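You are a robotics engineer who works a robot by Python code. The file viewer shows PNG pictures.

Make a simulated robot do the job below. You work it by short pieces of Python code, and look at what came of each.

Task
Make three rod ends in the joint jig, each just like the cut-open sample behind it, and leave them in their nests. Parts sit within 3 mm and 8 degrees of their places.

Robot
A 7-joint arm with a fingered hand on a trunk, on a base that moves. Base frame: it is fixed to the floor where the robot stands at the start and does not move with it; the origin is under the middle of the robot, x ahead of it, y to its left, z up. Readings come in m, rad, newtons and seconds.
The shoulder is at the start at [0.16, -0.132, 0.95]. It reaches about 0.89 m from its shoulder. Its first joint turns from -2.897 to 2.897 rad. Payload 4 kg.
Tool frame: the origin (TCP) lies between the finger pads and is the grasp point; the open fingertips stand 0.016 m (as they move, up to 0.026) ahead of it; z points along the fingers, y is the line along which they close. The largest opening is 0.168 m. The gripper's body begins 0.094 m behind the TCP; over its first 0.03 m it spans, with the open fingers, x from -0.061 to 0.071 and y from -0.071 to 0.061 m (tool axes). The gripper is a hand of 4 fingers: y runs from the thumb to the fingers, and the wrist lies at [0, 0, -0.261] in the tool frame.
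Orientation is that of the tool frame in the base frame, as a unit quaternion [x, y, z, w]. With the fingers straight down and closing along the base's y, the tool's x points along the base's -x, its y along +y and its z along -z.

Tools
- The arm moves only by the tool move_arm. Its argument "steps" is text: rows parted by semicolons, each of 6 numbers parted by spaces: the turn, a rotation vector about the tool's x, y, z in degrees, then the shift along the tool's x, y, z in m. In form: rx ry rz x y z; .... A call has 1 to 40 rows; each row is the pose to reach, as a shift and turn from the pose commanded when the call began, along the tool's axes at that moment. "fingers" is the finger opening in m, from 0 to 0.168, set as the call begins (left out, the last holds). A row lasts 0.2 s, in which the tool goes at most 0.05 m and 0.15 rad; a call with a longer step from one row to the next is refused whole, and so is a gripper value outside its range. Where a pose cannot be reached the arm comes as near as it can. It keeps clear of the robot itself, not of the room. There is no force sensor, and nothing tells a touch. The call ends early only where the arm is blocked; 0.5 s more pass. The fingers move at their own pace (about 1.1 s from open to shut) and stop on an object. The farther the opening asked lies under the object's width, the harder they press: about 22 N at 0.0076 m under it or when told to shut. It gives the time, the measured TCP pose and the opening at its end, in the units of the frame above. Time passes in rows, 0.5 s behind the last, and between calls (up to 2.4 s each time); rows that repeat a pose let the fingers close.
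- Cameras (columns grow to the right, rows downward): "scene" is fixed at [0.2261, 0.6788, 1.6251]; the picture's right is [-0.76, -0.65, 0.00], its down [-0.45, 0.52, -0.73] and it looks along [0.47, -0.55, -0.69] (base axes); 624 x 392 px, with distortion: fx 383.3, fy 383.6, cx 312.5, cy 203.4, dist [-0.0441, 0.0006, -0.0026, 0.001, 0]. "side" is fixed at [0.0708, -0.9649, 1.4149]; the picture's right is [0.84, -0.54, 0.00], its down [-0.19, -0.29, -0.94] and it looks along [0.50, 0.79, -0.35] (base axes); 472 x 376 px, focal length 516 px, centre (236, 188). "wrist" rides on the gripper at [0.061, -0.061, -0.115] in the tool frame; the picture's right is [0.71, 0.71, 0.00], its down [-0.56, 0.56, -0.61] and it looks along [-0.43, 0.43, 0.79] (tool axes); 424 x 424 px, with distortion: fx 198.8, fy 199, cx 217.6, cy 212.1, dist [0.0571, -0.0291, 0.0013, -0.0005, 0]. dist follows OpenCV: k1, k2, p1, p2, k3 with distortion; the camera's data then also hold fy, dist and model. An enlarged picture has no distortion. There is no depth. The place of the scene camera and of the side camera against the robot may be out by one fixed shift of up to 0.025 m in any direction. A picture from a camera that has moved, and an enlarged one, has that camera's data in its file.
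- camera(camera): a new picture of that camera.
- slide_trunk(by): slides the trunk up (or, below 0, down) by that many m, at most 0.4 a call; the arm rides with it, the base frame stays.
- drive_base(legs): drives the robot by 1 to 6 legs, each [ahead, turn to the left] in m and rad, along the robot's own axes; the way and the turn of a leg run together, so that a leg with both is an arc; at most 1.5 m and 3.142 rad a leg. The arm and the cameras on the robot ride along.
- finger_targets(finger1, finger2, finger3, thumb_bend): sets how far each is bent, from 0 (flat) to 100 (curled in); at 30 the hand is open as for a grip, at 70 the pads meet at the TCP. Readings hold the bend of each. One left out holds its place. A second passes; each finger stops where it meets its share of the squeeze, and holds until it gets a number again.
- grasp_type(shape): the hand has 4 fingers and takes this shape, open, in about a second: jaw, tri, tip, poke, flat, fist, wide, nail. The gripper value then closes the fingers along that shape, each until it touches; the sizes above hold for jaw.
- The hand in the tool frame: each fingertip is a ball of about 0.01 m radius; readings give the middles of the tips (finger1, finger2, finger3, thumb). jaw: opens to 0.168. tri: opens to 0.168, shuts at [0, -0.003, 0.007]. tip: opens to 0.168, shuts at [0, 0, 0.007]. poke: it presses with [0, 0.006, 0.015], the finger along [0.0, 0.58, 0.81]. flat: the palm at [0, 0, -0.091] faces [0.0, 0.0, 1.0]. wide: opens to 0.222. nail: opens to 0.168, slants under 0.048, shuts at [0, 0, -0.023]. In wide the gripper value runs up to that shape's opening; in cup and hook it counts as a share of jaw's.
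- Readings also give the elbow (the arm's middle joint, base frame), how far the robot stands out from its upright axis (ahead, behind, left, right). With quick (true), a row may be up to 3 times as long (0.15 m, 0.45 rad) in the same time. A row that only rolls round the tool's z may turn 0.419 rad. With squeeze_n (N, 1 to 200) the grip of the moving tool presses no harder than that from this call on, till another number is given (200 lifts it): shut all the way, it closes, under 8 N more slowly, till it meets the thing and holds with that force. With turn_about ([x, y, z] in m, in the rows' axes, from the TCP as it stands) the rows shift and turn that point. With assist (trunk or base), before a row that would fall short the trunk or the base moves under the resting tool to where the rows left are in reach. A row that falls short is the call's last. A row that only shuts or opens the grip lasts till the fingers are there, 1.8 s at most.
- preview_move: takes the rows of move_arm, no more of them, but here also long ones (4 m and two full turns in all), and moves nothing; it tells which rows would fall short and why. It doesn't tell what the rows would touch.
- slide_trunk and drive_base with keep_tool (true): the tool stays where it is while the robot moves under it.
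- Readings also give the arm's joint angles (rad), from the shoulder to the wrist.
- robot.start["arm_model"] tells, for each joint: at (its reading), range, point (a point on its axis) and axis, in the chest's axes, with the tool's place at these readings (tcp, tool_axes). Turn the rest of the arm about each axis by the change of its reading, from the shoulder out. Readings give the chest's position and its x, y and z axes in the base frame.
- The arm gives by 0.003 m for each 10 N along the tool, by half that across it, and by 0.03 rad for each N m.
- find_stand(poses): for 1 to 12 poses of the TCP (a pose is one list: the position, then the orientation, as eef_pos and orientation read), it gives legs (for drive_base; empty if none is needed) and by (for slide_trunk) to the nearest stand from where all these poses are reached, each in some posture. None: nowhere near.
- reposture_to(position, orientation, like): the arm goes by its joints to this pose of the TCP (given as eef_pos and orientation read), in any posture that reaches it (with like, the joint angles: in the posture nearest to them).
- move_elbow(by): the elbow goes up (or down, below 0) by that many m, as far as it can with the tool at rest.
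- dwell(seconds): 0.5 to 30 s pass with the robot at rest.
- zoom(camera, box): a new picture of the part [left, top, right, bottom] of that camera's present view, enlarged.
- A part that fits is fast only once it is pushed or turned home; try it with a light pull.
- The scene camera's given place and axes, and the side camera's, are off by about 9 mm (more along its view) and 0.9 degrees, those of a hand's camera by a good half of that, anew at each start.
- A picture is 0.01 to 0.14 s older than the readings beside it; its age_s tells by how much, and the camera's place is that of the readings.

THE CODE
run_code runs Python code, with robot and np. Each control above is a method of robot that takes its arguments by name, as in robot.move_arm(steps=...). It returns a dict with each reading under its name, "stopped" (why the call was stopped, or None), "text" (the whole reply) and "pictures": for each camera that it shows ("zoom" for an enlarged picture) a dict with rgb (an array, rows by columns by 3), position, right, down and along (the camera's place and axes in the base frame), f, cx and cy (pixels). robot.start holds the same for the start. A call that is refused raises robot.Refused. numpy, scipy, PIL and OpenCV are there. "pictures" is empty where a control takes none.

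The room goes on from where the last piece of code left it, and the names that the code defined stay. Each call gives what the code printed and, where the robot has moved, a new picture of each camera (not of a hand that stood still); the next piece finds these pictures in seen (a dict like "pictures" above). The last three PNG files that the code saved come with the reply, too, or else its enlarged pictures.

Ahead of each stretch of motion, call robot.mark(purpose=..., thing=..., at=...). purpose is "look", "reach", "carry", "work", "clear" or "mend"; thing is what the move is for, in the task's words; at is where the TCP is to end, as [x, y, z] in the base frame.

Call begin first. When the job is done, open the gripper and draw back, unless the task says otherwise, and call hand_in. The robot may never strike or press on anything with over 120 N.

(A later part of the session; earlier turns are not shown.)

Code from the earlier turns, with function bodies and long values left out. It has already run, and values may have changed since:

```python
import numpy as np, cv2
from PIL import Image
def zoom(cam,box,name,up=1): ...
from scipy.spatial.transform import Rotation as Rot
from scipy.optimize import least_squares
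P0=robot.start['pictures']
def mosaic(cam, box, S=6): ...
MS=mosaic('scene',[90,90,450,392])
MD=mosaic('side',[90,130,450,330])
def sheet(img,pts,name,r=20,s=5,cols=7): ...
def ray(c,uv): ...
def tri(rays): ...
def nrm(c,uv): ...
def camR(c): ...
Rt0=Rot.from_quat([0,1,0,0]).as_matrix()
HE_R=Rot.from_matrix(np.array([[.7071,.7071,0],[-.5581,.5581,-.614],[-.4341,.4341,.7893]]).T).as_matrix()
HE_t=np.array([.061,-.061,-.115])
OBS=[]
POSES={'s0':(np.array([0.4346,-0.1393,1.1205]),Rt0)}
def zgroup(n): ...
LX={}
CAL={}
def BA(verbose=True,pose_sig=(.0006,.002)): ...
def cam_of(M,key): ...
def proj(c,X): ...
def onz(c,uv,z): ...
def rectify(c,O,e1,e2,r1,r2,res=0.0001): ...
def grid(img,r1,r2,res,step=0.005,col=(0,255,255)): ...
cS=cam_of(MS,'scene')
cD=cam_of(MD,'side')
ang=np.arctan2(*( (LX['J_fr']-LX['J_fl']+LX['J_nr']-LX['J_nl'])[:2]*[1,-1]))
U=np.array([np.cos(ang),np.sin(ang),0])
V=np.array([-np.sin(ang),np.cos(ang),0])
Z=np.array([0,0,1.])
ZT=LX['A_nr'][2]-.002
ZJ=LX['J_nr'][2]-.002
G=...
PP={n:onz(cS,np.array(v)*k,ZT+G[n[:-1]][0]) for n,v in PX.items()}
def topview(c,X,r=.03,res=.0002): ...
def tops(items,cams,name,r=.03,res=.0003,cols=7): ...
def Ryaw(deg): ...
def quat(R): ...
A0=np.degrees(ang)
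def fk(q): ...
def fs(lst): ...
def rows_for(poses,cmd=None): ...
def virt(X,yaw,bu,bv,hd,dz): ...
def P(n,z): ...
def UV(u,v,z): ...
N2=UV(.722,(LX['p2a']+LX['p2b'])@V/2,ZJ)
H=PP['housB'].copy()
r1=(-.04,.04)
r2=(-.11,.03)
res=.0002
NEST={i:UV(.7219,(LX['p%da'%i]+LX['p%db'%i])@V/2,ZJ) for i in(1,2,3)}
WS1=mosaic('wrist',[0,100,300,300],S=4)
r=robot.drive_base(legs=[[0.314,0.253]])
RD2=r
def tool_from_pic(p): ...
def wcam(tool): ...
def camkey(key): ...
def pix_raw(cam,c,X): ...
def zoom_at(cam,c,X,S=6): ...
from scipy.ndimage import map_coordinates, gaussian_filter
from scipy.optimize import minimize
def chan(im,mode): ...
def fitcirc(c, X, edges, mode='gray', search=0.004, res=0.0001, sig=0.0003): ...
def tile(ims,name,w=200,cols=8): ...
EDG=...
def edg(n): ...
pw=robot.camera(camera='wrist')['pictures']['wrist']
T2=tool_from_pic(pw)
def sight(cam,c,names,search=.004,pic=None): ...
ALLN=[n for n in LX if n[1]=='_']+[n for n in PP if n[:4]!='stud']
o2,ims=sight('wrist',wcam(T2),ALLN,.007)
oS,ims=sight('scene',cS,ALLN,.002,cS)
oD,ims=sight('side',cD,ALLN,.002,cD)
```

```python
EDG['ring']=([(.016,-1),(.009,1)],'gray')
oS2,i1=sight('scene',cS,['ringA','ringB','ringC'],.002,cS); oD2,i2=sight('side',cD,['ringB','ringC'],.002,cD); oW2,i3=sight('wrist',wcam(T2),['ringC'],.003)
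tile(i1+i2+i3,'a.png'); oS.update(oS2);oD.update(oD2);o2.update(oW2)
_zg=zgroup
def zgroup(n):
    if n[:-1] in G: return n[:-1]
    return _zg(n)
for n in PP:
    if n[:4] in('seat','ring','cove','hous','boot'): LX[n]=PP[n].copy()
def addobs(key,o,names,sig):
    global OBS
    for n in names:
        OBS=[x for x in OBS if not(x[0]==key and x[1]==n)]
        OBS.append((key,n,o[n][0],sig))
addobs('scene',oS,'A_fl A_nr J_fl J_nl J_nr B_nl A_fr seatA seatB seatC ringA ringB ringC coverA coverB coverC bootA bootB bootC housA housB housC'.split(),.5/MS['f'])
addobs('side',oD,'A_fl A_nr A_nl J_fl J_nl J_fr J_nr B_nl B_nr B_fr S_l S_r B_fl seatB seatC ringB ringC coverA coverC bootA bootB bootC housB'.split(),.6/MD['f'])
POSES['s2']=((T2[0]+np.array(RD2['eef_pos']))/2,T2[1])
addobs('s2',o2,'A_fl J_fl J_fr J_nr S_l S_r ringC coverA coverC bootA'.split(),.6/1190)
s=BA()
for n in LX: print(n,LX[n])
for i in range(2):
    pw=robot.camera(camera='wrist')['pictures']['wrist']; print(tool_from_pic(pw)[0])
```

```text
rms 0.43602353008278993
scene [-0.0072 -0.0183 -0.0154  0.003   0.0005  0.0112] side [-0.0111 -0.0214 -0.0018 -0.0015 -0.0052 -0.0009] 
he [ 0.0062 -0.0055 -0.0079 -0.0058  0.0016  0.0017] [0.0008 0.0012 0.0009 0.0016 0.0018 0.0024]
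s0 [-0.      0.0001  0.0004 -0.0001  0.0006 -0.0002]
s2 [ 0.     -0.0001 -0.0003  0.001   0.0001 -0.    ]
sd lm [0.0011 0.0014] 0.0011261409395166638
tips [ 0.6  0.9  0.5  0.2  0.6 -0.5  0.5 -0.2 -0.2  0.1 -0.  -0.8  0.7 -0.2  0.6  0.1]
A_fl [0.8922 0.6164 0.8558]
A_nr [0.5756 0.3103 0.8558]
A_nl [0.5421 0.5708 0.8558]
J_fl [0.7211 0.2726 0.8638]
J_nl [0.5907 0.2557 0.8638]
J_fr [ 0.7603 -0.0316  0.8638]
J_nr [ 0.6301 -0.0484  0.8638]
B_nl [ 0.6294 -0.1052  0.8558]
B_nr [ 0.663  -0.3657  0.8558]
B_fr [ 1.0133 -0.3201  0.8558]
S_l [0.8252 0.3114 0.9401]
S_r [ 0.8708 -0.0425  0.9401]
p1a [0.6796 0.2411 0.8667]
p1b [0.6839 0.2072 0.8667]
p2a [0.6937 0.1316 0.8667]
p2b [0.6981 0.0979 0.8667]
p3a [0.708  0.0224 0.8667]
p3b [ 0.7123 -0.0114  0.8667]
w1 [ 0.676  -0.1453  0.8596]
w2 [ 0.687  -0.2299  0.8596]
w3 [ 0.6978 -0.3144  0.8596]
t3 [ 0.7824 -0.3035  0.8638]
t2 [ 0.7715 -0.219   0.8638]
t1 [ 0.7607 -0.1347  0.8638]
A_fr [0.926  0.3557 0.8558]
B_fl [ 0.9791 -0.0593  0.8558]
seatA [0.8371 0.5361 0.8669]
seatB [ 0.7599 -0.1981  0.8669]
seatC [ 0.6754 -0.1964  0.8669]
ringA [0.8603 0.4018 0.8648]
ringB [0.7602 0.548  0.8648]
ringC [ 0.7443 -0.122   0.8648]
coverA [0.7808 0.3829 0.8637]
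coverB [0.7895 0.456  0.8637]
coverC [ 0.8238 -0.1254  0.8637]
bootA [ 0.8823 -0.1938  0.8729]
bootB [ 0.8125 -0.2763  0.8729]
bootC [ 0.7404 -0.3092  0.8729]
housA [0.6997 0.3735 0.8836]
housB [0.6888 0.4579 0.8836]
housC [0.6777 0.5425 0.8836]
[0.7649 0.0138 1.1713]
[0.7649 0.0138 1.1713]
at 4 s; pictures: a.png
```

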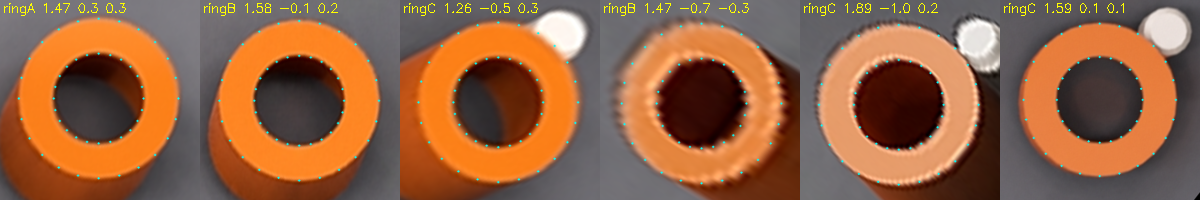

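```python
def refresh():
    global ang,U,V,A0,cS,cD,ZT,ZJ,NEST
    ang=np.arctan2(*((LX['J_fr']-LX['J_fl']+LX['J_nr']-LX['J_nl'])[:2]*[1,-1])); A0=np.degrees(ang)
    U=np.array([np.cos(ang),np.sin(ang),0]);V=np.array([-np.sin(ang),np.cos(ang),0])
    old=cS; cS=cam_of(MS,'scene'); cD=cam_of(MD,'side')
    ZT=LX['A_nr'][2]-.002; ZJ=LX['J_nr'][2]-.002
    for n in PP:
        if n in LX: PP[n]=LX[n].copy()
        else: PP[n]=onz(cS,proj(old,PP[n]),ZT+(.0225 if n[:3]=='cap' else .0725))
    pu=np.mean([LX[n]@U for n in LX if n[0]=='p']); pv=np.mean([LX[n]@V for n in LX if n[0]=='p']); sp=(LX['p1a']+LX['p1b']-LX['p3a']-LX['p3b'])@V/4
    NEST={i:UV(pu+.0169,pv+(2-i)*sp,ZJ) for i in(1,2,3)}
for n in('capB','capC','capA'): PP[n]=PP[n]+(oS[n][1]-onz(cS,proj(cS,oS[n][1]),oS[n][1][2]))
refresh(); print(A0,NEST)
STATE=dict(p=np.array([.7645,.0137,1.171]),yaw=14.58)
LOG=[]
def curve(pts,rad):
    # polyline with rounded corners, densely sampled
    pts=[np.asarray(p,float) for p in pts]; out=[pts[0]]
    for i in range(1,len(pts)-1):
        a,b,c=pts[i-1],pts[i],pts[i+1]; la,lc=np.linalg.norm(a-b),np.linalg.norm(c-b)
        r=rad[i-1] if hasattr(rad,'__len__') else rad
        ra=min(r,la*(1 if i==1 else .5)); rc=min(r,lc*(1 if i==len(pts)-2 else .5))
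        p0=b+(a-b)/la*ra; p2=b+(c-b)/lc*rc
        for t in np.linspace(0,1,25): out.append((1-t)**2*p0+2*t*(1-t)*b+t*t*p2)
    out.append(pts[-1]); out=np.array(out)
    s=np.r_[0,np.cumsum(np.linalg.norm(np.diff(out,axis=0),axis=1))]
    return out,s
def plan(pts,yaw=None,rad=.03,vmax=.042,acc=.012,v0=.008,v1=.005,turn=(0.,1.),nmin=1):
    out,s=curve([STATE['p']]+list(pts),rad); L=s[-1]; y0=STATE['yaw']; y1=y0 if yaw is None else yaw
    ss=np.linspace(0,L,2000)
    f=np.clip((ss/max(L,1e-9)-turn[0])/(turn[1]-turn[0]),0,1); yy=y0+(y1-y0)*(f*f*(3-2*f))
    v=np.minimum(vmax,np.minimum(np.sqrt(v0**2+2*acc*ss),np.sqrt(v1**2+2*acc*(L-ss))))
    dt=np.maximum(np.diff(ss)/v[1:],np.abs(np.diff(yy))/7.5); T=np.r_[0,np.cumsum(dt)]
    n=max(nmin,int(np.ceil(T[-1]))); si=np.interp(np.linspace(0,T[-1],n+1)[1:],T,ss)
    return [(np.array([np.interp(a,s,out[:,j]) for j in range(3)]),float(np.interp(a,ss,yy))) for a in si]
def run(path,hold=0,pre=0,**kw):
    path=[(STATE['p'],STATE['yaw'])]*pre+list(path); path=path+[path[-1]]*hold
    steps=rows_for([(p,Ryaw(y)) for p,y in path],(STATE['p'],Ryaw(STATE['yaw'])))
    r=robot.move_arm(steps=steps,**kw)
    STATE['p'],STATE['yaw']=np.array(path[-1][0]),path[-1][1]
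    e=np.array(r['eef_pos'])-STATE['p']; LOG.append((STATE['p'].copy(),STATE['yaw'],r['eef_pos'],r['joint angles']))
    dr=np.degrees(Rot.from_matrix(Rot.from_quat(r['orientation']).as_matrix()@Ryaw(STATE['yaw']).T).as_rotvec())
    print('t %.1f rows %d stopped %s | err uvz mm'%(r['t'],len(path),r['stopped']),(np.array([e@U,e@V,e[2]])*1e3).round(1),'rot',dr.round(2),'grip',r['grip_width'],'bend',r['bend'])
    print('   tips',(np.array(r['fingertips'])*1e3).round(1).tolist(),'q',r['joint angles'],'trunk',r['trunk travel left (down, up)'])
    global LAST; LAST=r
    if r['stopped'] or 'short' in r['text']: print(r['text']); raise RuntimeError('stopped')
    return r
def preview(path):
    r=robot.preview_move(steps=rows_for([(p,Ryaw(y)) for p,y in path],(STATE['p'],Ryaw(STATE['yaw'])))); return r['text'].split('\n')[0]
def mark(purpose,thing,at): robot.mark(purpose=purpose,thing=thing,at=[round(float(a),4) for a in at])
tgt=P('housA',ZT+.075)
path=plan([P('housA',ZT+.16),tgt],A0-45,rad=.08,turn=(0,.85))
print(len(path),preview(path))
mark('reach','rod end housing',P('housA',ZT+.035))
run(path,fingers=.058)
```

```text
7.359969648687248 {1: array([0.6986, 0.2263, 0.8618]), 2: array([0.7127, 0.117 , 0.8618]), 3: array([0.7268, 0.0077, 0.8618])}
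14 every row is in reach
t 6.7 rows 14 stopped None | err uvz mm [-1.5  0.4 -0.4] rot [-0.22 -0.29 -0.06] grip 0.0583 bend [56.0, 56.0, 56.0, 56.0]
   tips [[37.8, 0.2, 8.0], [0.5, 38.3, 6.8], [-37.9, -0.4, 6.7], [-0.6, -38.7, 7.8]] q [0.223, -1.054, 0.258, 1.93, 0.007, 0.953, 0.166] trunk [-0.565, 0.025]
at 7 s; pictures: scene, wrist, side
```

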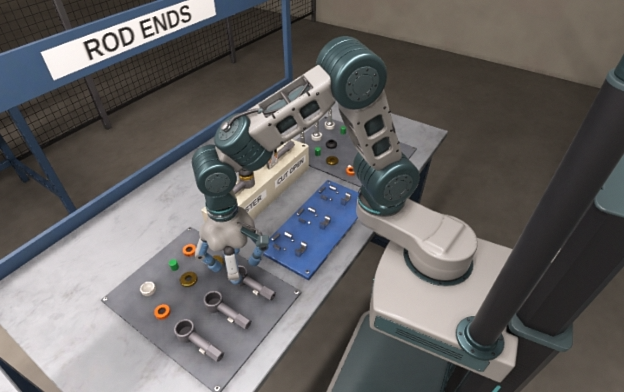

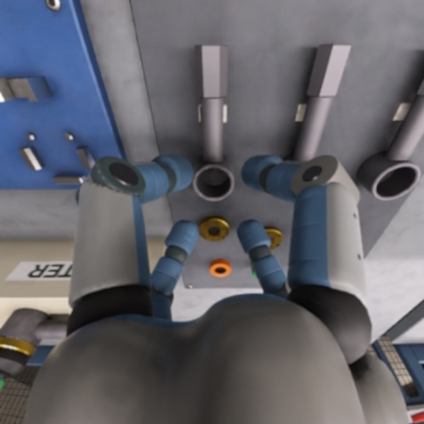

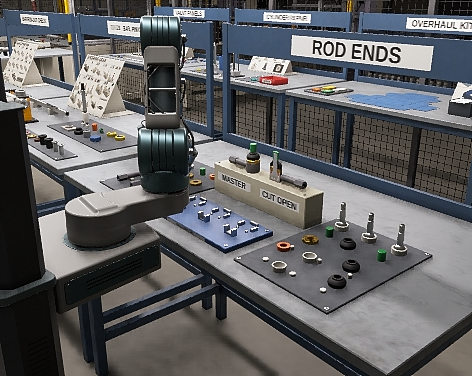

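```python
def uvz(e): return (np.array([e@U,e@V,e[2]])*1e3).round(2)
def now():
    pw=robot.camera(camera='wrist')['pictures']['wrist']; T=tool_from_pic(pw)
    print('reading-cmd',uvz(T[0]-STATE['p']),'rot uvz',(uvz(Rot.from_matrix(T[1]@Ryaw(STATE['yaw']).T).as_rotvec(degrees=True))/1e3).round(2))
    return T
T3=now()
o3,ims=sight('wrist',wcam(T3),ALLN,.004); tile(ims,'a.png')
zoom('wrist',[140,130,290,280],'b.png',2)
zoom('scene',[185,215,285,300],'c.png',2);
```

```text
reading-cmd [-0.73  1.66 -0.99] rot uvz [-0.2  -0.24  0.1 ]
b.png (424, 424, 3) {'f': 566.1, 'cx': 219.0, 'cy': 232.1}
c.png (388, 624, 3) {'f': 1730.0, 'cx': 664.9, 'cy': -52.5}
at 7 s; pictures: a.png, b.png, c.png
```

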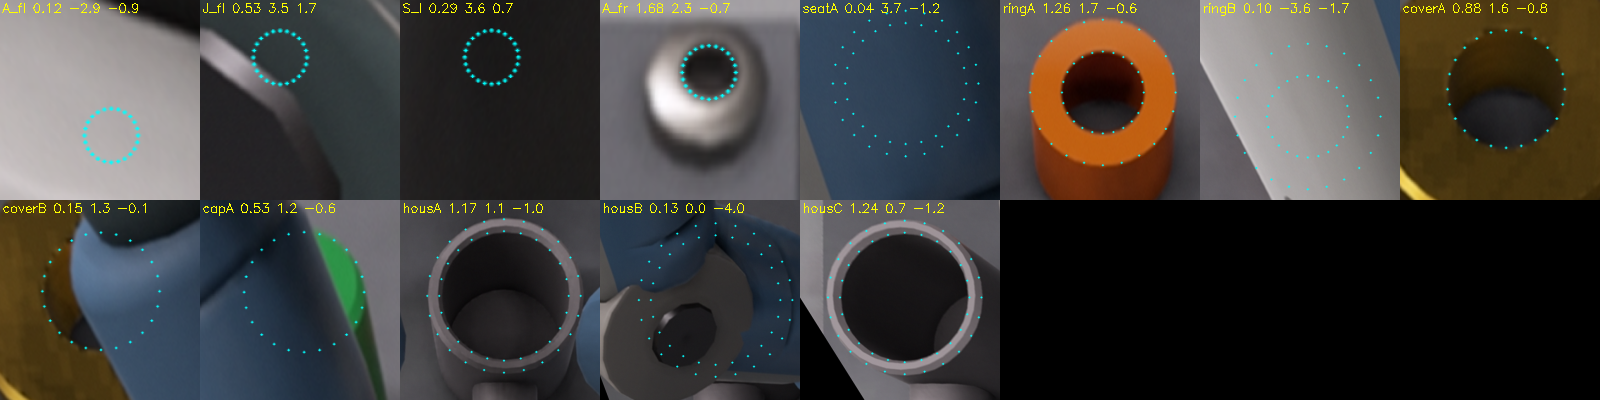

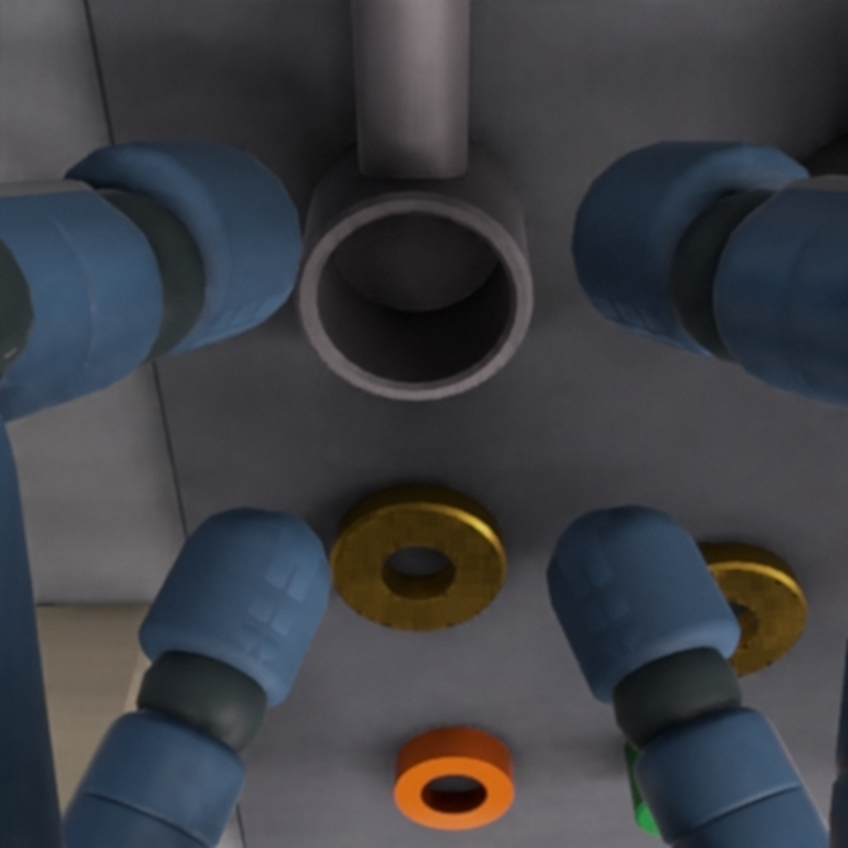

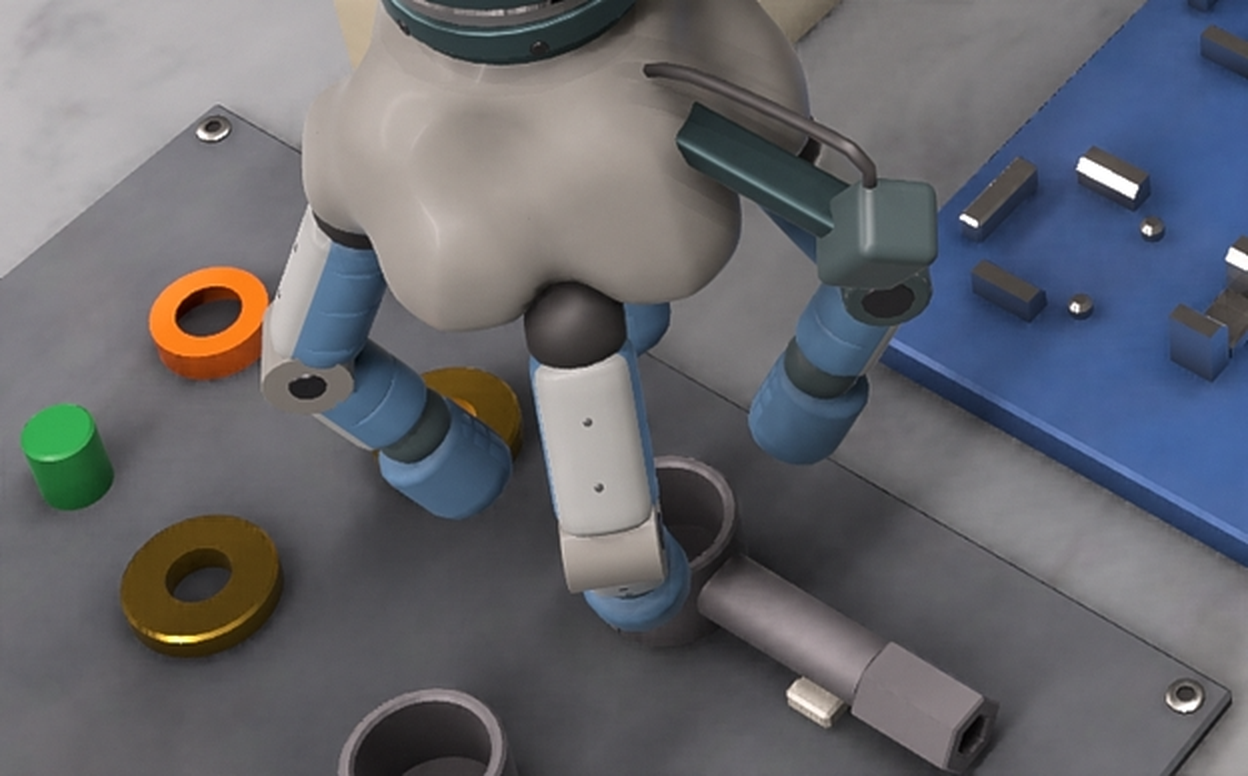

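```python
POSES['s3']=((T3[0]+np.array(LAST['eef_pos']))/2,T3[1])
addobs('s3',o3,'A_fr ringA coverA housA housC'.split(),.8/1190)
s=BA(); refresh()
print('true-cmd',uvz(CAL['tools']['s3'][0]-STATE['p']),'housA-tcp',uvz(PP['housA']-CAL['tools']['s3'][0]))
def edgepts(c,X,edges,mode='gray',win=.001,N=120,Rm=None):
    g=gaussian_filter(chan(c['rgb'],mode),.8); out=[]
    Rm=np.eye(3) if Rm is None else Rm
    ds=np.linspace(-win,win,41)
    for j,e in enumerate(edges):
        r,sg=e[:2]; dz=e[2] if len(e)>2 else 0
        th=np.radians(np.linspace(*e[3],N,endpoint=False)) if len(e)>3 else np.linspace(0,2*np.pi,N,endpoint=False)
        for a in th:
            d=Rm@np.array([np.cos(a),np.sin(a),0]); uv=proj(c,X+Rm[:,2]*dz+(r+ds)[:,None]*d)
            if uv.min()<2 or uv[:,0].max()>g.shape[1]-3 or uv[:,1].max()>g.shape[0]-3: continue
            pr=map_coordinates(g,[uv[:,1],uv[:,0]],order=1); gr=sg*np.gradient(gaussian_filter(pr,1.5)); i=int(np.argmax(gr))
            if i<2 or i>38 or gr[i]<=0: continue
            o=.5*(gr[i-1]-gr[i+1])/(gr[i-1]-2*gr[i]+gr[i+1]-1e-9); rr=r+ds[i]+o*(ds[1]-ds[0])
            out.append((j,*proj(c,X+Rm[:,2]*dz+rr*d),gr[i]/(ds[1]-ds[0])*1e-3))
    return np.array(out)
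def fit3(c,X,edges,mode='gray',free='xyz',wins=(.0012,.0007),thr=.6,Rm=None,draw=True):
    X=np.array(X,float); Rm=np.eye(3) if Rm is None else Rm; nz=Rm[:,2]; drs=np.zeros(len(edges))
    for win in wins:
        E=edgepts(c,X,[(e[0]+d,)+tuple(e[1:]) for e,d in zip(edges,drs)],mode,win,Rm=Rm); E=E[E[:,3]>thr]; j=E[:,0].astype(int)
        D=np.array([ray(c,uv)[1] for uv in E[:,1:3]]); R_=np.array([edges[i][0] for i in j]); dz=np.array([edges[i][2] if len(edges[i])>2 else 0 for i in j])
        def unp(x): return X+np.array([x[0],x[1],x[2] if 'z' in free else 0])*1e-3,(x[3:]*1e-3 if 'r' in free else np.zeros(len(edges)))
        def res(x):
            Y,dr=unp(x); C=Y+dz[:,None]*nz; s=((C-c['position'])@nz)/(D@nz); Q=c['position']+D*s[:,None]
            return np.r_[(np.linalg.norm(Q-C,axis=1)-R_-dr[j])*1e3,x[2:]*1e-3]
        s=least_squares(res,np.r_[0,0,0,drs*1e3],loss='cauchy',f_scale=.12); X,drs=unp(s.x); rs_=res(np.r_[0,0,0,drs*1e3])[:len(E)]
    ok=np.abs(rs_)<.25
    im=c['rgb'].copy()
    for e,o in zip(E,ok): cv2.circle(im,(int(e[1]*16),int(e[2]*16)),14,(0,255,255) if o else (255,0,0),-1,cv2.LINE_AA,4)
    return X,dict(n=int(ok.sum()),rms=round(float(np.sqrt(np.mean(rs_[ok]**2))),3),dr=(drs*1e3).round(2)),im
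c3=camkey('s3'); ims=[]
for n,e in(('housA',[(.0165,1,-.0006),(.020,-1,-.0006)]),('ringA',[(.016,-1),(.009,1)]),('coverA',[(.0085,1)]),('housC',[(.0165,1,-.0006),(.020,-1,-.0006)])):
    z=zoom_at('wrist',c3,LX[n],5)
    for fr in('xyr','xyz'):
        X,inf,im=fit3(z,LX[n],e,free=fr); print(n,fr,uvz(X-LX[n]),inf)
    ims.append((n,im))
tile(ims,'a.png',424,4)
```

```text
rms 0.43174314774525013
scene [-0.0062 -0.0198 -0.0163  0.0029  0.0002  0.0102] side [-0.0116 -0.0202 -0.0019 -0.0016 -0.0052 -0.002 ] 
he [ 0.0064 -0.0058 -0.0077 -0.0056  0.0024  0.0032] [0.0007 0.001  0.0009 0.0015 0.0015 0.0019]
s0 [ 0.0002  0.0002  0.0004  0.     -0.0003  0.0002]
s2 [-0.     -0.0004 -0.0003  0.0011 -0.0002  0.0004]
s3 [-0.0001  0.0002 -0.0001  0.0007  0.0012 -0.0012]
sd lm [0.0008 0.001 ] 0.0009097185703722415
tips [ 0.5  1.   0.3  0.3  0.3 -0.5  0.3 -0.3 -0.2  0.1 -0.1 -0.9  0.7 -0.3  0.7  0.1]
true-cmd [-1.22  1.23 -0.81] housA-tcp [  1.16  -2.79 -44.17]
housA xyr [ 0.2  -0.47  0.  ] {'n': 193, 'rms': 0.053, 'dr': array([-0.11,  0.04])}
housA xyz [ 0.3  -0.39 -0.21] {'n': 190, 'rms': 0.105, 'dr': array([0., 0.])}
ringA xyr [0.05 0.08 0.  ] {'n': 237, 'rms': 0.08, 'dr': array([ 0.17, -0.07])}
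ringA xyz [-1.86  0.04  1.39] {'n': 223, 'rms': 0.111, 'dr': array([0., 0.])}
coverA xyr [-0.06 -0.05  0.  ] {'n': 107, 'rms': 0.105, 'dr': array([-0.1])}
coverA xyz [ 2.   -0.1  -2.16] {'n': 106, 'rms': 0.104, 'dr': array([0.])}
housC xyr [0.29 0.55 0.  ] {'n': 213, 'rms': 0.088, 'dr': array([-0.15,  0.15])}
housC xyz [ 0.81  1.48 -0.96] {'n': 171, 'rms': 0.126, 'dr': array([0., 0.])}
at 7 s; pictures: a.png
```

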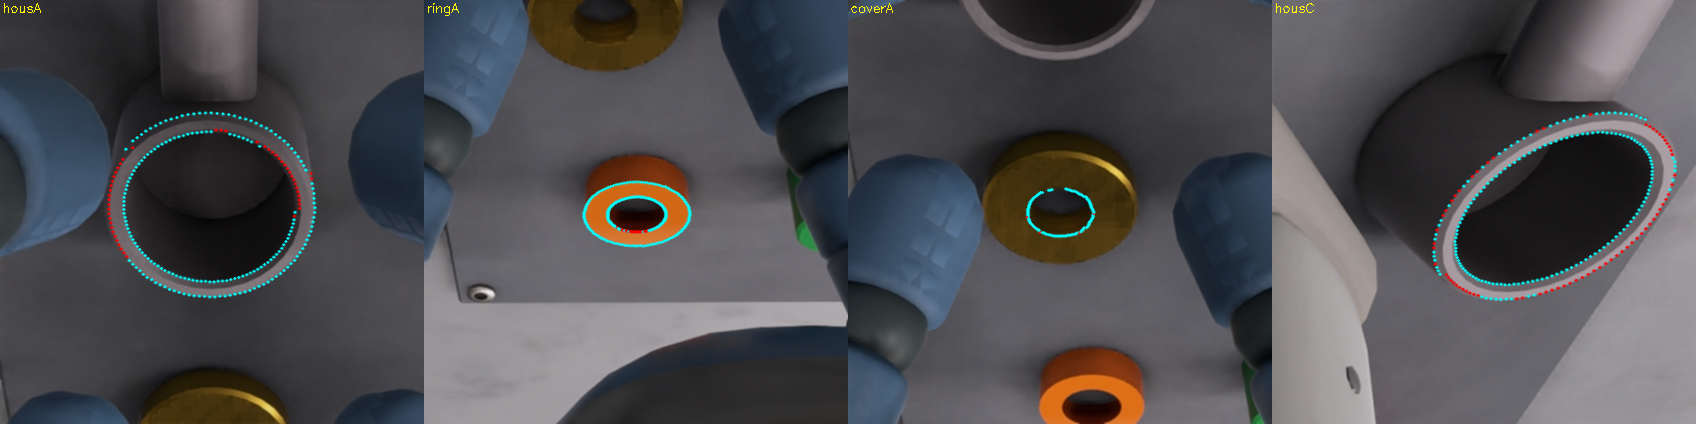

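```python
tgt=STATE['p']+U*.0013-V*.0033; tgt[2]=ZT+.030+.0005
run(plan([tgt+[0,0,.025],tgt],rad=.015,vmax=.02,acc=.006))
T4=now(); c4=wcam(T4)
HE_=[(.0164,1,-.0006),(.02005,-1,-.0006)]
def intool(X,T): 
    return uvz(X-T[0])
z=zoom_at('wrist',c4,LX['housA'],4); X,inf,im=fit3(z,fitcirc(z,LX['housA'],EDG['hous'][0])[0],HE_); print(intool(X,T4),inf); Image.fromarray(im).resize((848,848)).save('a.png')
```

```text
t 8.0 rows 4 stopped None | err uvz mm [-1.8  0.  -1.7] rot [ 0.03 -0.25 -0.06] grip 0.0583 bend [56.0, 56.0, 56.0, 56.0]
   tips [[37.8, 0.2, 8.0], [0.5, 38.3, 6.8], [-37.9, -0.4, 6.7], [-0.6, -38.7, 7.8]] q [0.232, -1.058, 0.344, 1.988, 0.007, 0.81, 0.161] trunk [-0.565, 0.025]
reading-cmd [-0.94 -0.9   0.06] rot uvz [-0.17 -0.35  0.05]
[0.71 0.27 0.6 ] {'n': 200, 'rms': 0.072, 'dr': array([0., 0.])}
at 8 s; pictures: scene, wrist, side, a.png
```

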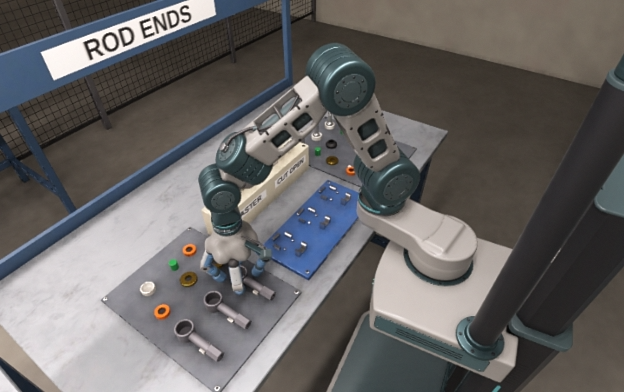

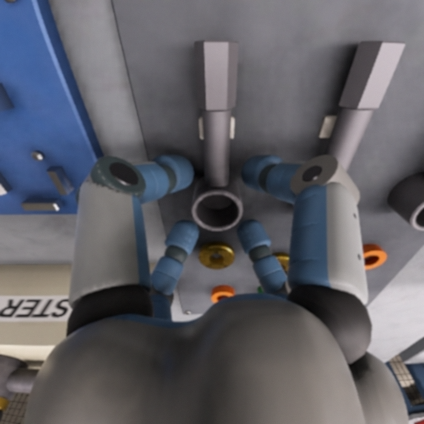

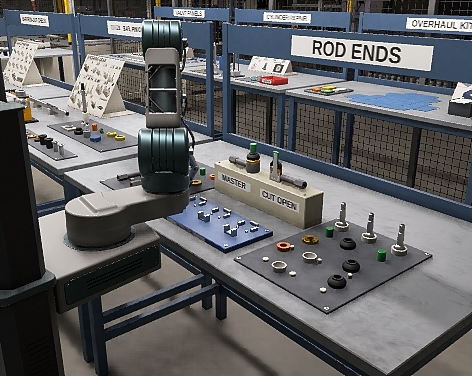

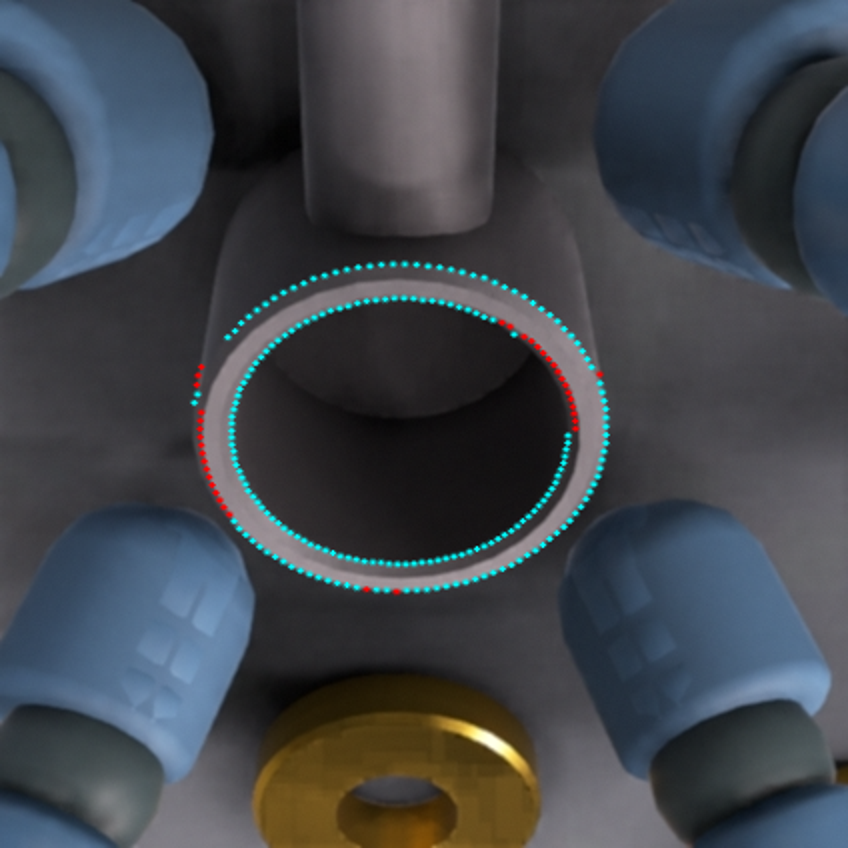

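```python
pre4={n:zoom_at('wrist',c4,LX[n],4) for n in('housA','coverA','ringA','housB')}
for e in([(.0173,1),(.0192,-1)],[(.0165,1,-.0008),(.020,-1,-.0008)]):
    X_,inf,im=fit3(pre4['housA'],X,e,wins=(.0005,.0004),free='xyzr' if 0 else 'xyz'); print(intool(X_,T4),inf)
    X_,inf,im=fit3(pre4['housA'],X,e,wins=(.0005,.0004),free='xyr'); print(intool(X_,T4),inf)
LAST4=LAST
run([(STATE['p'],STATE['yaw'])],fingers=.028)
T5=now(); c5=wcam(T5)
z=zoom_at('wrist',c5,LX['housA'],4); X,inf,im=fit3(z,fitcirc(z,LX['housA'],EDG['hous'][0])[0],HE_); print(intool(X,T5),inf); Image.fromarray(im).resize((848,848)).save('a.png')
```

```text
[0.98 0.25 0.85] {'n': 184, 'rms': 0.092, 'dr': array([0., 0.])}
[1.19 0.31 0.6 ] {'n': 184, 'rms': 0.1, 'dr': array([-0.03,  0.08])}
[0.77 0.33 0.71] {'n': 197, 'rms': 0.123, 'dr': array([0., 0.])}
[0.89 0.23 0.6 ] {'n': 225, 'rms': 0.058, 'dr': array([-0.13,  0.12])}
t 9.6 rows 1 stopped None | err uvz mm [-1.7 -0.1 -2. ] rot [ 0.03 -0.25 -0.06] grip 0.0383 bend [62.0, 63.0, 63.0, 61.0]
   tips [[26.5, -0.3, 6.0], [0.4, 26.0, 5.4], [-25.8, -0.2, 5.4], [0.2, -26.0, 4.7]] q [0.232, -1.058, 0.344, 1.99, 0.007, 0.808, 0.161] trunk [-0.565, 0.025]
reading-cmd [-0.92 -0.91 -0.25] rot uvz [-0.18 -0.41  0.05]
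[0.46 1.05 1.71] {'n': 183, 'rms': 0.111, 'dr': array([0., 0.])}
at 10 s; pictures: scene, wrist, side, a.png
```

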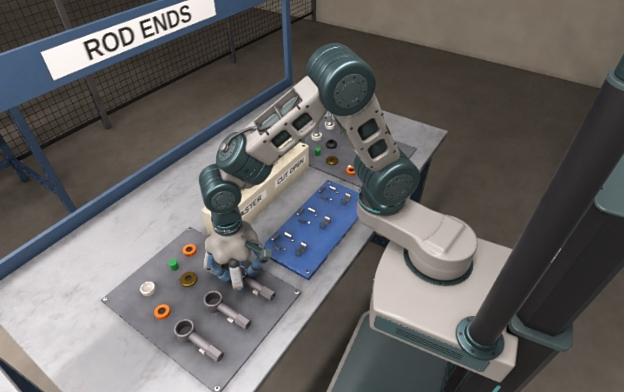

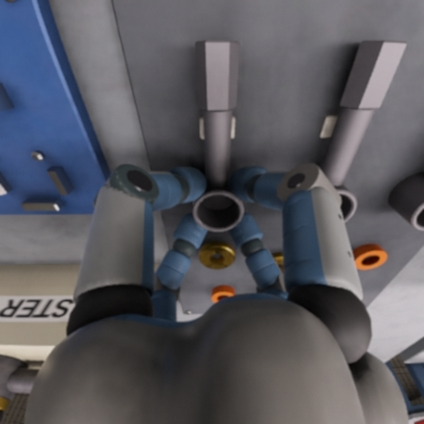

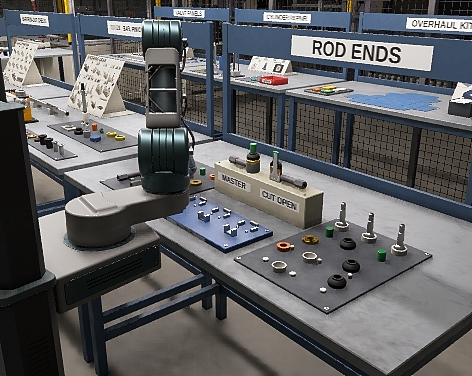

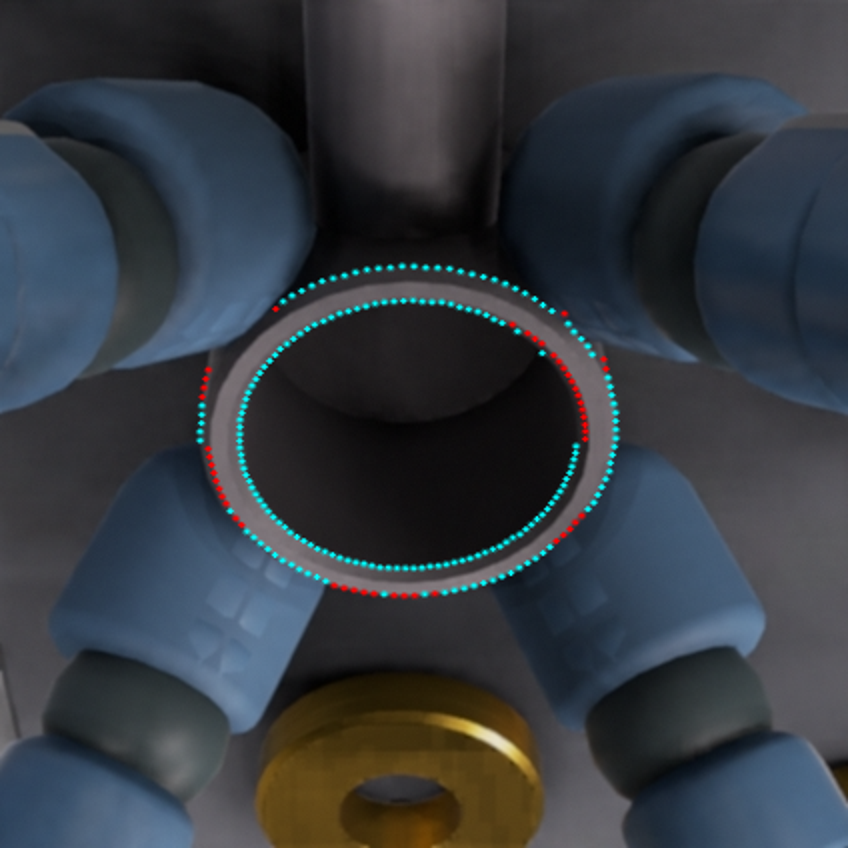

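```python
OFF=-U*(-.0008)+V*0.0   # command offset (the arm stays about 1 mm short along the depth)
h=NEST[3]+Z*(.030+.024)+U*.0005-V*.001
up=STATE['p'].copy(); up[2]=ZJ+.030+.055; over=h.copy(); over[2]=up[2]
mark('carry','rod end housing',NEST[3]+Z*.030)
path=plan([up,over,h],rad=.03,vmax=.036,acc=.01); print(preview(path))
run(path)
T6=now(); c6=wcam(T6)
HE_=[(.01637,1,-.0008),(.0201,-1,-.0008)]
z=zoom_at('wrist',c6,T6[0],4); X6,inf,im=fit3(z,fitcirc(z,T6[0]+V*.001+Z*.001,EDG['hous'][0])[0],HE_); print(intool(X6,T6),inf); Image.fromarray(im).resize((848,848)).save('a.png')
o6,ims=sight('wrist',c6,ALLN,.004); tile(ims,'b.png')
zoom('scene',[290,150,390,230],'c.png',2);
```

```text
every row is in reach
t 13.1 rows 15 stopped None | err uvz mm [-1.4  0.2  0.9] rot [-0.07 -0.22  0.19] grip 0.0382 bend [62.0, 63.0, 63.0, 61.0]
   tips [[26.5, -0.3, 6.0], [-0.9, 26.6, 4.9], [-25.5, 0.6, 5.4], [0.2, -26.0, 4.7]] q [0.956, -0.948, -0.119, 2.435, 0.002, 0.824, -0.67] trunk [-0.565, 0.025]
reading-cmd [-1.48  0.88  1.03] rot uvz [-0.02 -0.19  0.13]
[0.24 1.02 2.07] {'n': 155, 'rms': 0.119, 'dr': array([0., 0.])}
c.png (388, 624, 3) {'f': 1860.0, 'cx': 178.2, 'cy': 258.8}
at 13 s; pictures: scene, wrist, side, a.png, b.png, c.png
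```

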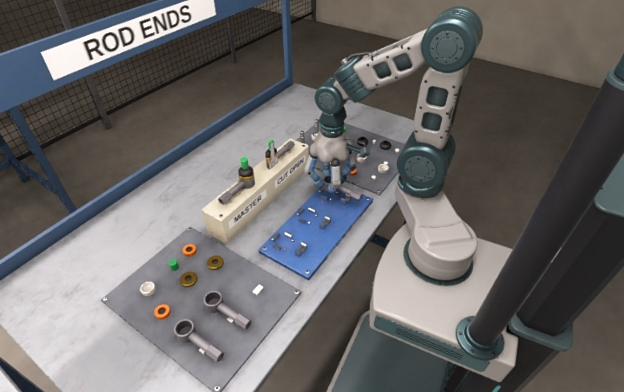

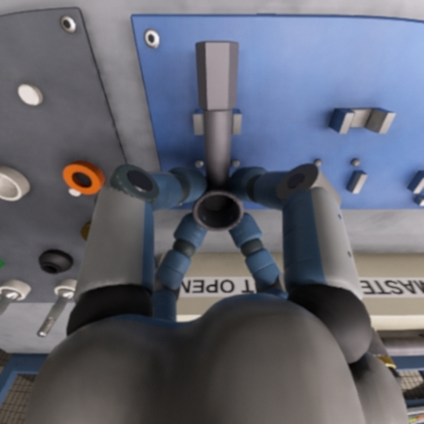

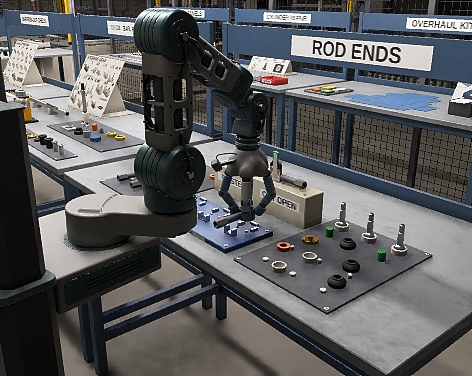

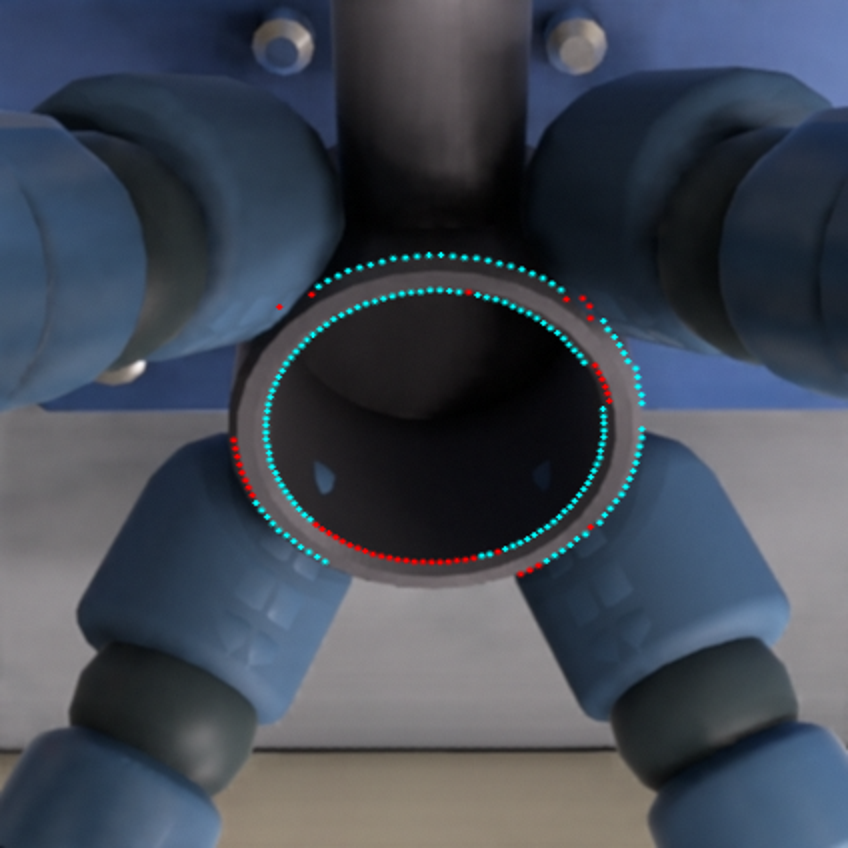

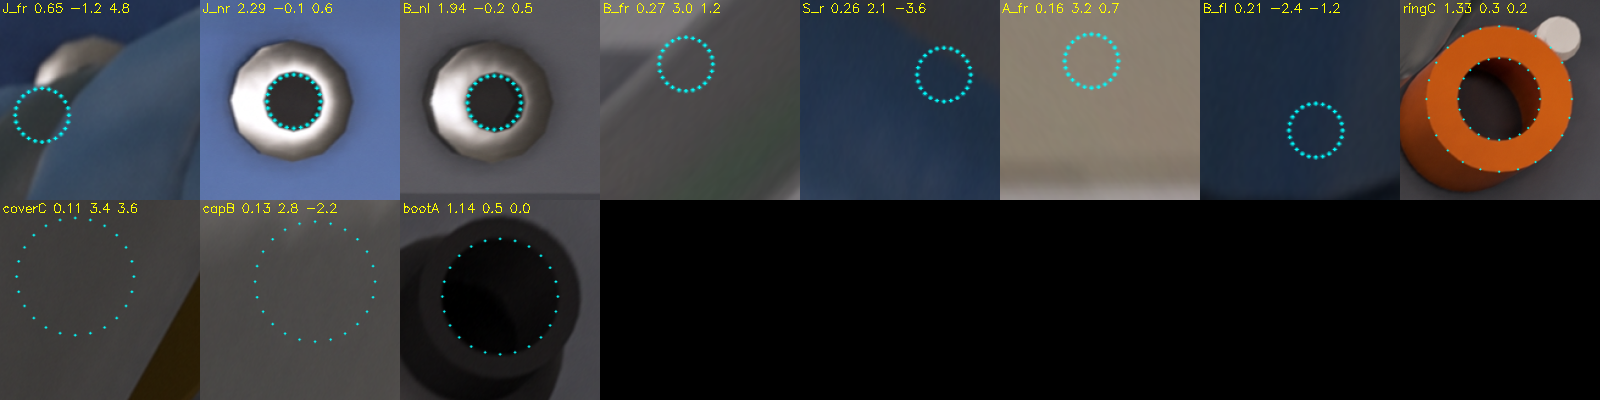

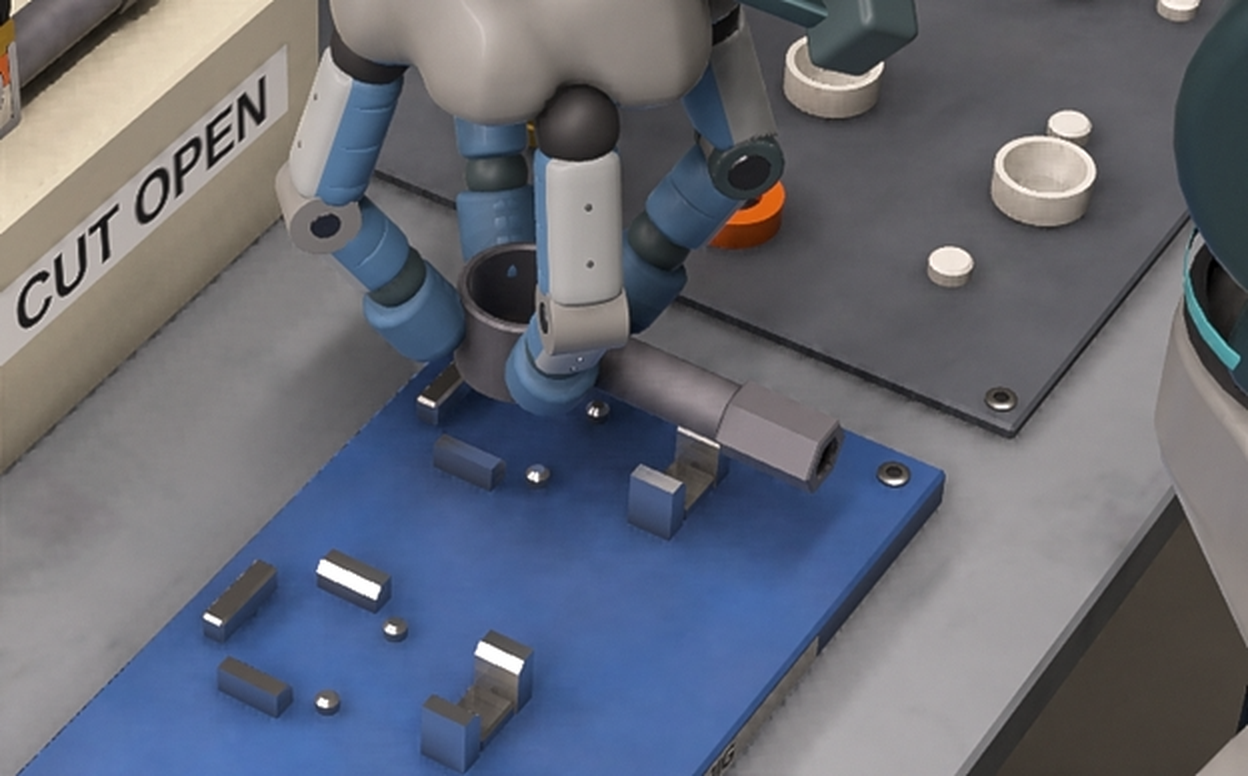

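```python
_chan=chan
def chan(im,mode):
    if mode=='blue':
        im=im.astype(np.float32); return (im[...,2]-im[...,0])/(im.sum(2)+30)*30
    return _chan(im,mode)
def sightpins(cam,c,names,search=.003,pic=None):
    out={};ims=[]
    for n in names:
        X=LX[n]-Z*.0014; z=pic if pic is not None else zoom_at(cam,c,X)
        if z is None: continue
        Y,s,im=fitcirc(z,X,[(.003,1)],'blue',search)
        out[n]=(nrm(z,proj(z,Y+Z*.0014)),Y+Z*.0014,s); ims.append(('%s %.2f %.1f %.1f'%(n,s,(Y-X)@U*1e3,(Y-X)@V*1e3),im))
    return out,ims
PINS=[n for n in LX if n[0]=='p']
op,ims=sightpins('wrist',c6,PINS); o6.update(op)
ow,im2=sight('wrist',c6,['w1']); o6.update(ow)
tile(ims+im2,'a.png')
def solvepose(T,obs,names,sig=.8/1190,ps=(.0008,.002)):
    def unp(x): return T[0]+x[:3],Rot.from_rotvec(x[3:]).as_matrix()@T[1]
    def res(x):
        c=wcam(unp(x)); r=[]
        for n in names:
            d=LX[n]-c['position']; r+=list((np.array([d@c['right'],d@c['down']])/(d@c['along'])-obs[n][0])/sig)
        return np.r_[r,x[:3]/ps[0],x[3:]/ps[1]]
    s=least_squares(res,np.zeros(6),x_scale=1e-3,loss='soft_l1',f_scale=2)
    print('pose fit: res',dict(zip(names,np.hypot(*res(s.x)[:-6].reshape(-1,2).T).round(1).tolist())),'true-cmd',uvz(unp(s.x)[0]-STATE['p']),'drot',np.degrees(s.x[3:]).round(2))
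    return unp(s.x)
N6='J_nr B_nl ringC bootA p3a p3b p2a p2b'.split()
T6b=solvepose(T6,o6,N6)
```

```text
pose fit: res {'J_nr': 1.6, 'B_nl': 0.1, 'ringC': 1.2, 'bootA': 0.3, 'p3a': 3.1, 'p3b': 2.6, 'p2a': 3.8, 'p2b': 1.1} true-cmd [-1.39  0.06  0.62] drot [ 0.05 -0.01  0.01]
at 13 s; pictures: a.png
```

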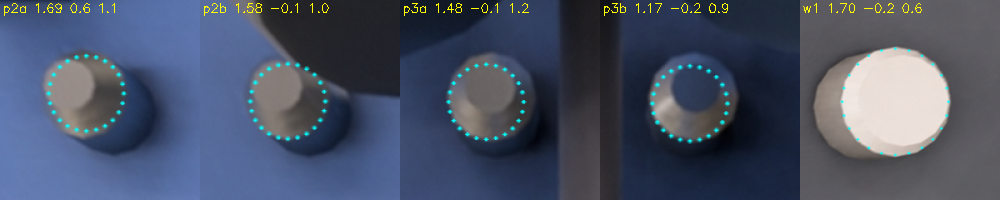

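```python
def sightpins(cam,c,names,search=.003,pic=None):
    out={};ims=[]
    for n in names:
        X=LX[n]-Z*.0016; z=pic if pic is not None else zoom_at(cam,c,X)
        if z is None: continue
        Y,s,im=fitcirc(z,X,[(.0035,1)],'blue',search)
        out[n]=(nrm(z,proj(z,Y+Z*.0016)),Y+Z*.0016,s); ims.append(('%s %.2f %.1f %.1f'%(n,s,(Y-X)@U*1e3,(Y-X)@V*1e3),im))
    return out,ims
op,ims=sightpins('wrist',c6,PINS); o6.update(op); tile(ims,'a.png')
POSES['s6']=((T6[0]+np.array(LAST['eef_pos']))/2,T6[1]); addobs('s6',o6,N6,.9/1190)
s=BA(); refresh(); T6b=CAL['tools']['s6']; c6=camkey('s6')
def held(T,edges,guess,mode='gray',S=4,free='xyz',coarse=None):
    c=wcam(T); z=zoom_at('wrist',c,T[0]+guess,S)
    X0=fitcirc(z,T[0]+guess,coarse or [e[:2] for e in edges],mode,search=.003)[0]
    return fit3(z,X0,edges,mode,free=free)
X,inf,im=held(T6b,HE_,V*.001+Z*.0015); print('in tool',intool(X,T6b),inf,'vs nest',uvz(X-NEST[3]-Z*.030),'true-cmd',uvz(T6b[0]-STATE['p']))
X,inf,im=held(T6b,HE_,V*.001+Z*.0015,free='xy'); print('in tool',intool(X,T6b),inf,'vs nest',uvz(X-NEST[3]-Z*.030))
z=zoom_at('wrist',c6,NEST[3]-U*.055+Z*.02,3); 
r1=(-.025,.025);r2=(-.11,.0);res=.00012
ims=[grid(rectify(z,NEST[3]+Z*dz,-V,U,r1,r2,res),r1,r2,res) for dz in(.0195,X[2]-ZJ-.015+.0095)]
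Image.fromarray(np.hstack(ims)).save('b.png')
```

```text
rms 0.4270642974280673
scene [-0.006  -0.02   -0.0164  0.003   0.0002  0.0104] side [-0.0111 -0.0197 -0.002  -0.0016 -0.0053 -0.0019] 
he [ 0.0062 -0.0058 -0.0075 -0.0056  0.0021  0.0029] [0.0006 0.0009 0.0008 0.0014 0.0013 0.0018]
s0 [ 0.0003  0.0003  0.0005  0.0002 -0.0003  0.0001]
s2 [-0.     -0.0003 -0.0002  0.0011  0.0001  0.0003]
s3 [-0.0002  0.0002  0.0001  0.001   0.0011 -0.0014]
s6 [-0.     -0.0001 -0.0004 -0.0007  0.      0.0004]
sd lm [0.0008 0.0009] 0.0008617949578385098
tips [ 0.6  1.   0.4  0.4  0.4 -0.5  0.4 -0.2 -0.3  0.1 -0.2 -0.9  0.7 -0.3  0.7  0.1]
in tool [0.33 0.95 1.97] {'n': 155, 'rms': 0.115, 'dr': array([0., 0.])} vs nest [-0.71  0.25 26.41] true-cmd [-1.47  0.41  0.63]
in tool [0.66 0.99 1.5 ] {'n': 151, 'rms': 0.108, 'dr': array([0., 0.])} vs nest [-0.38  0.29 25.94]
at 13 s; pictures: a.png, b.png
```

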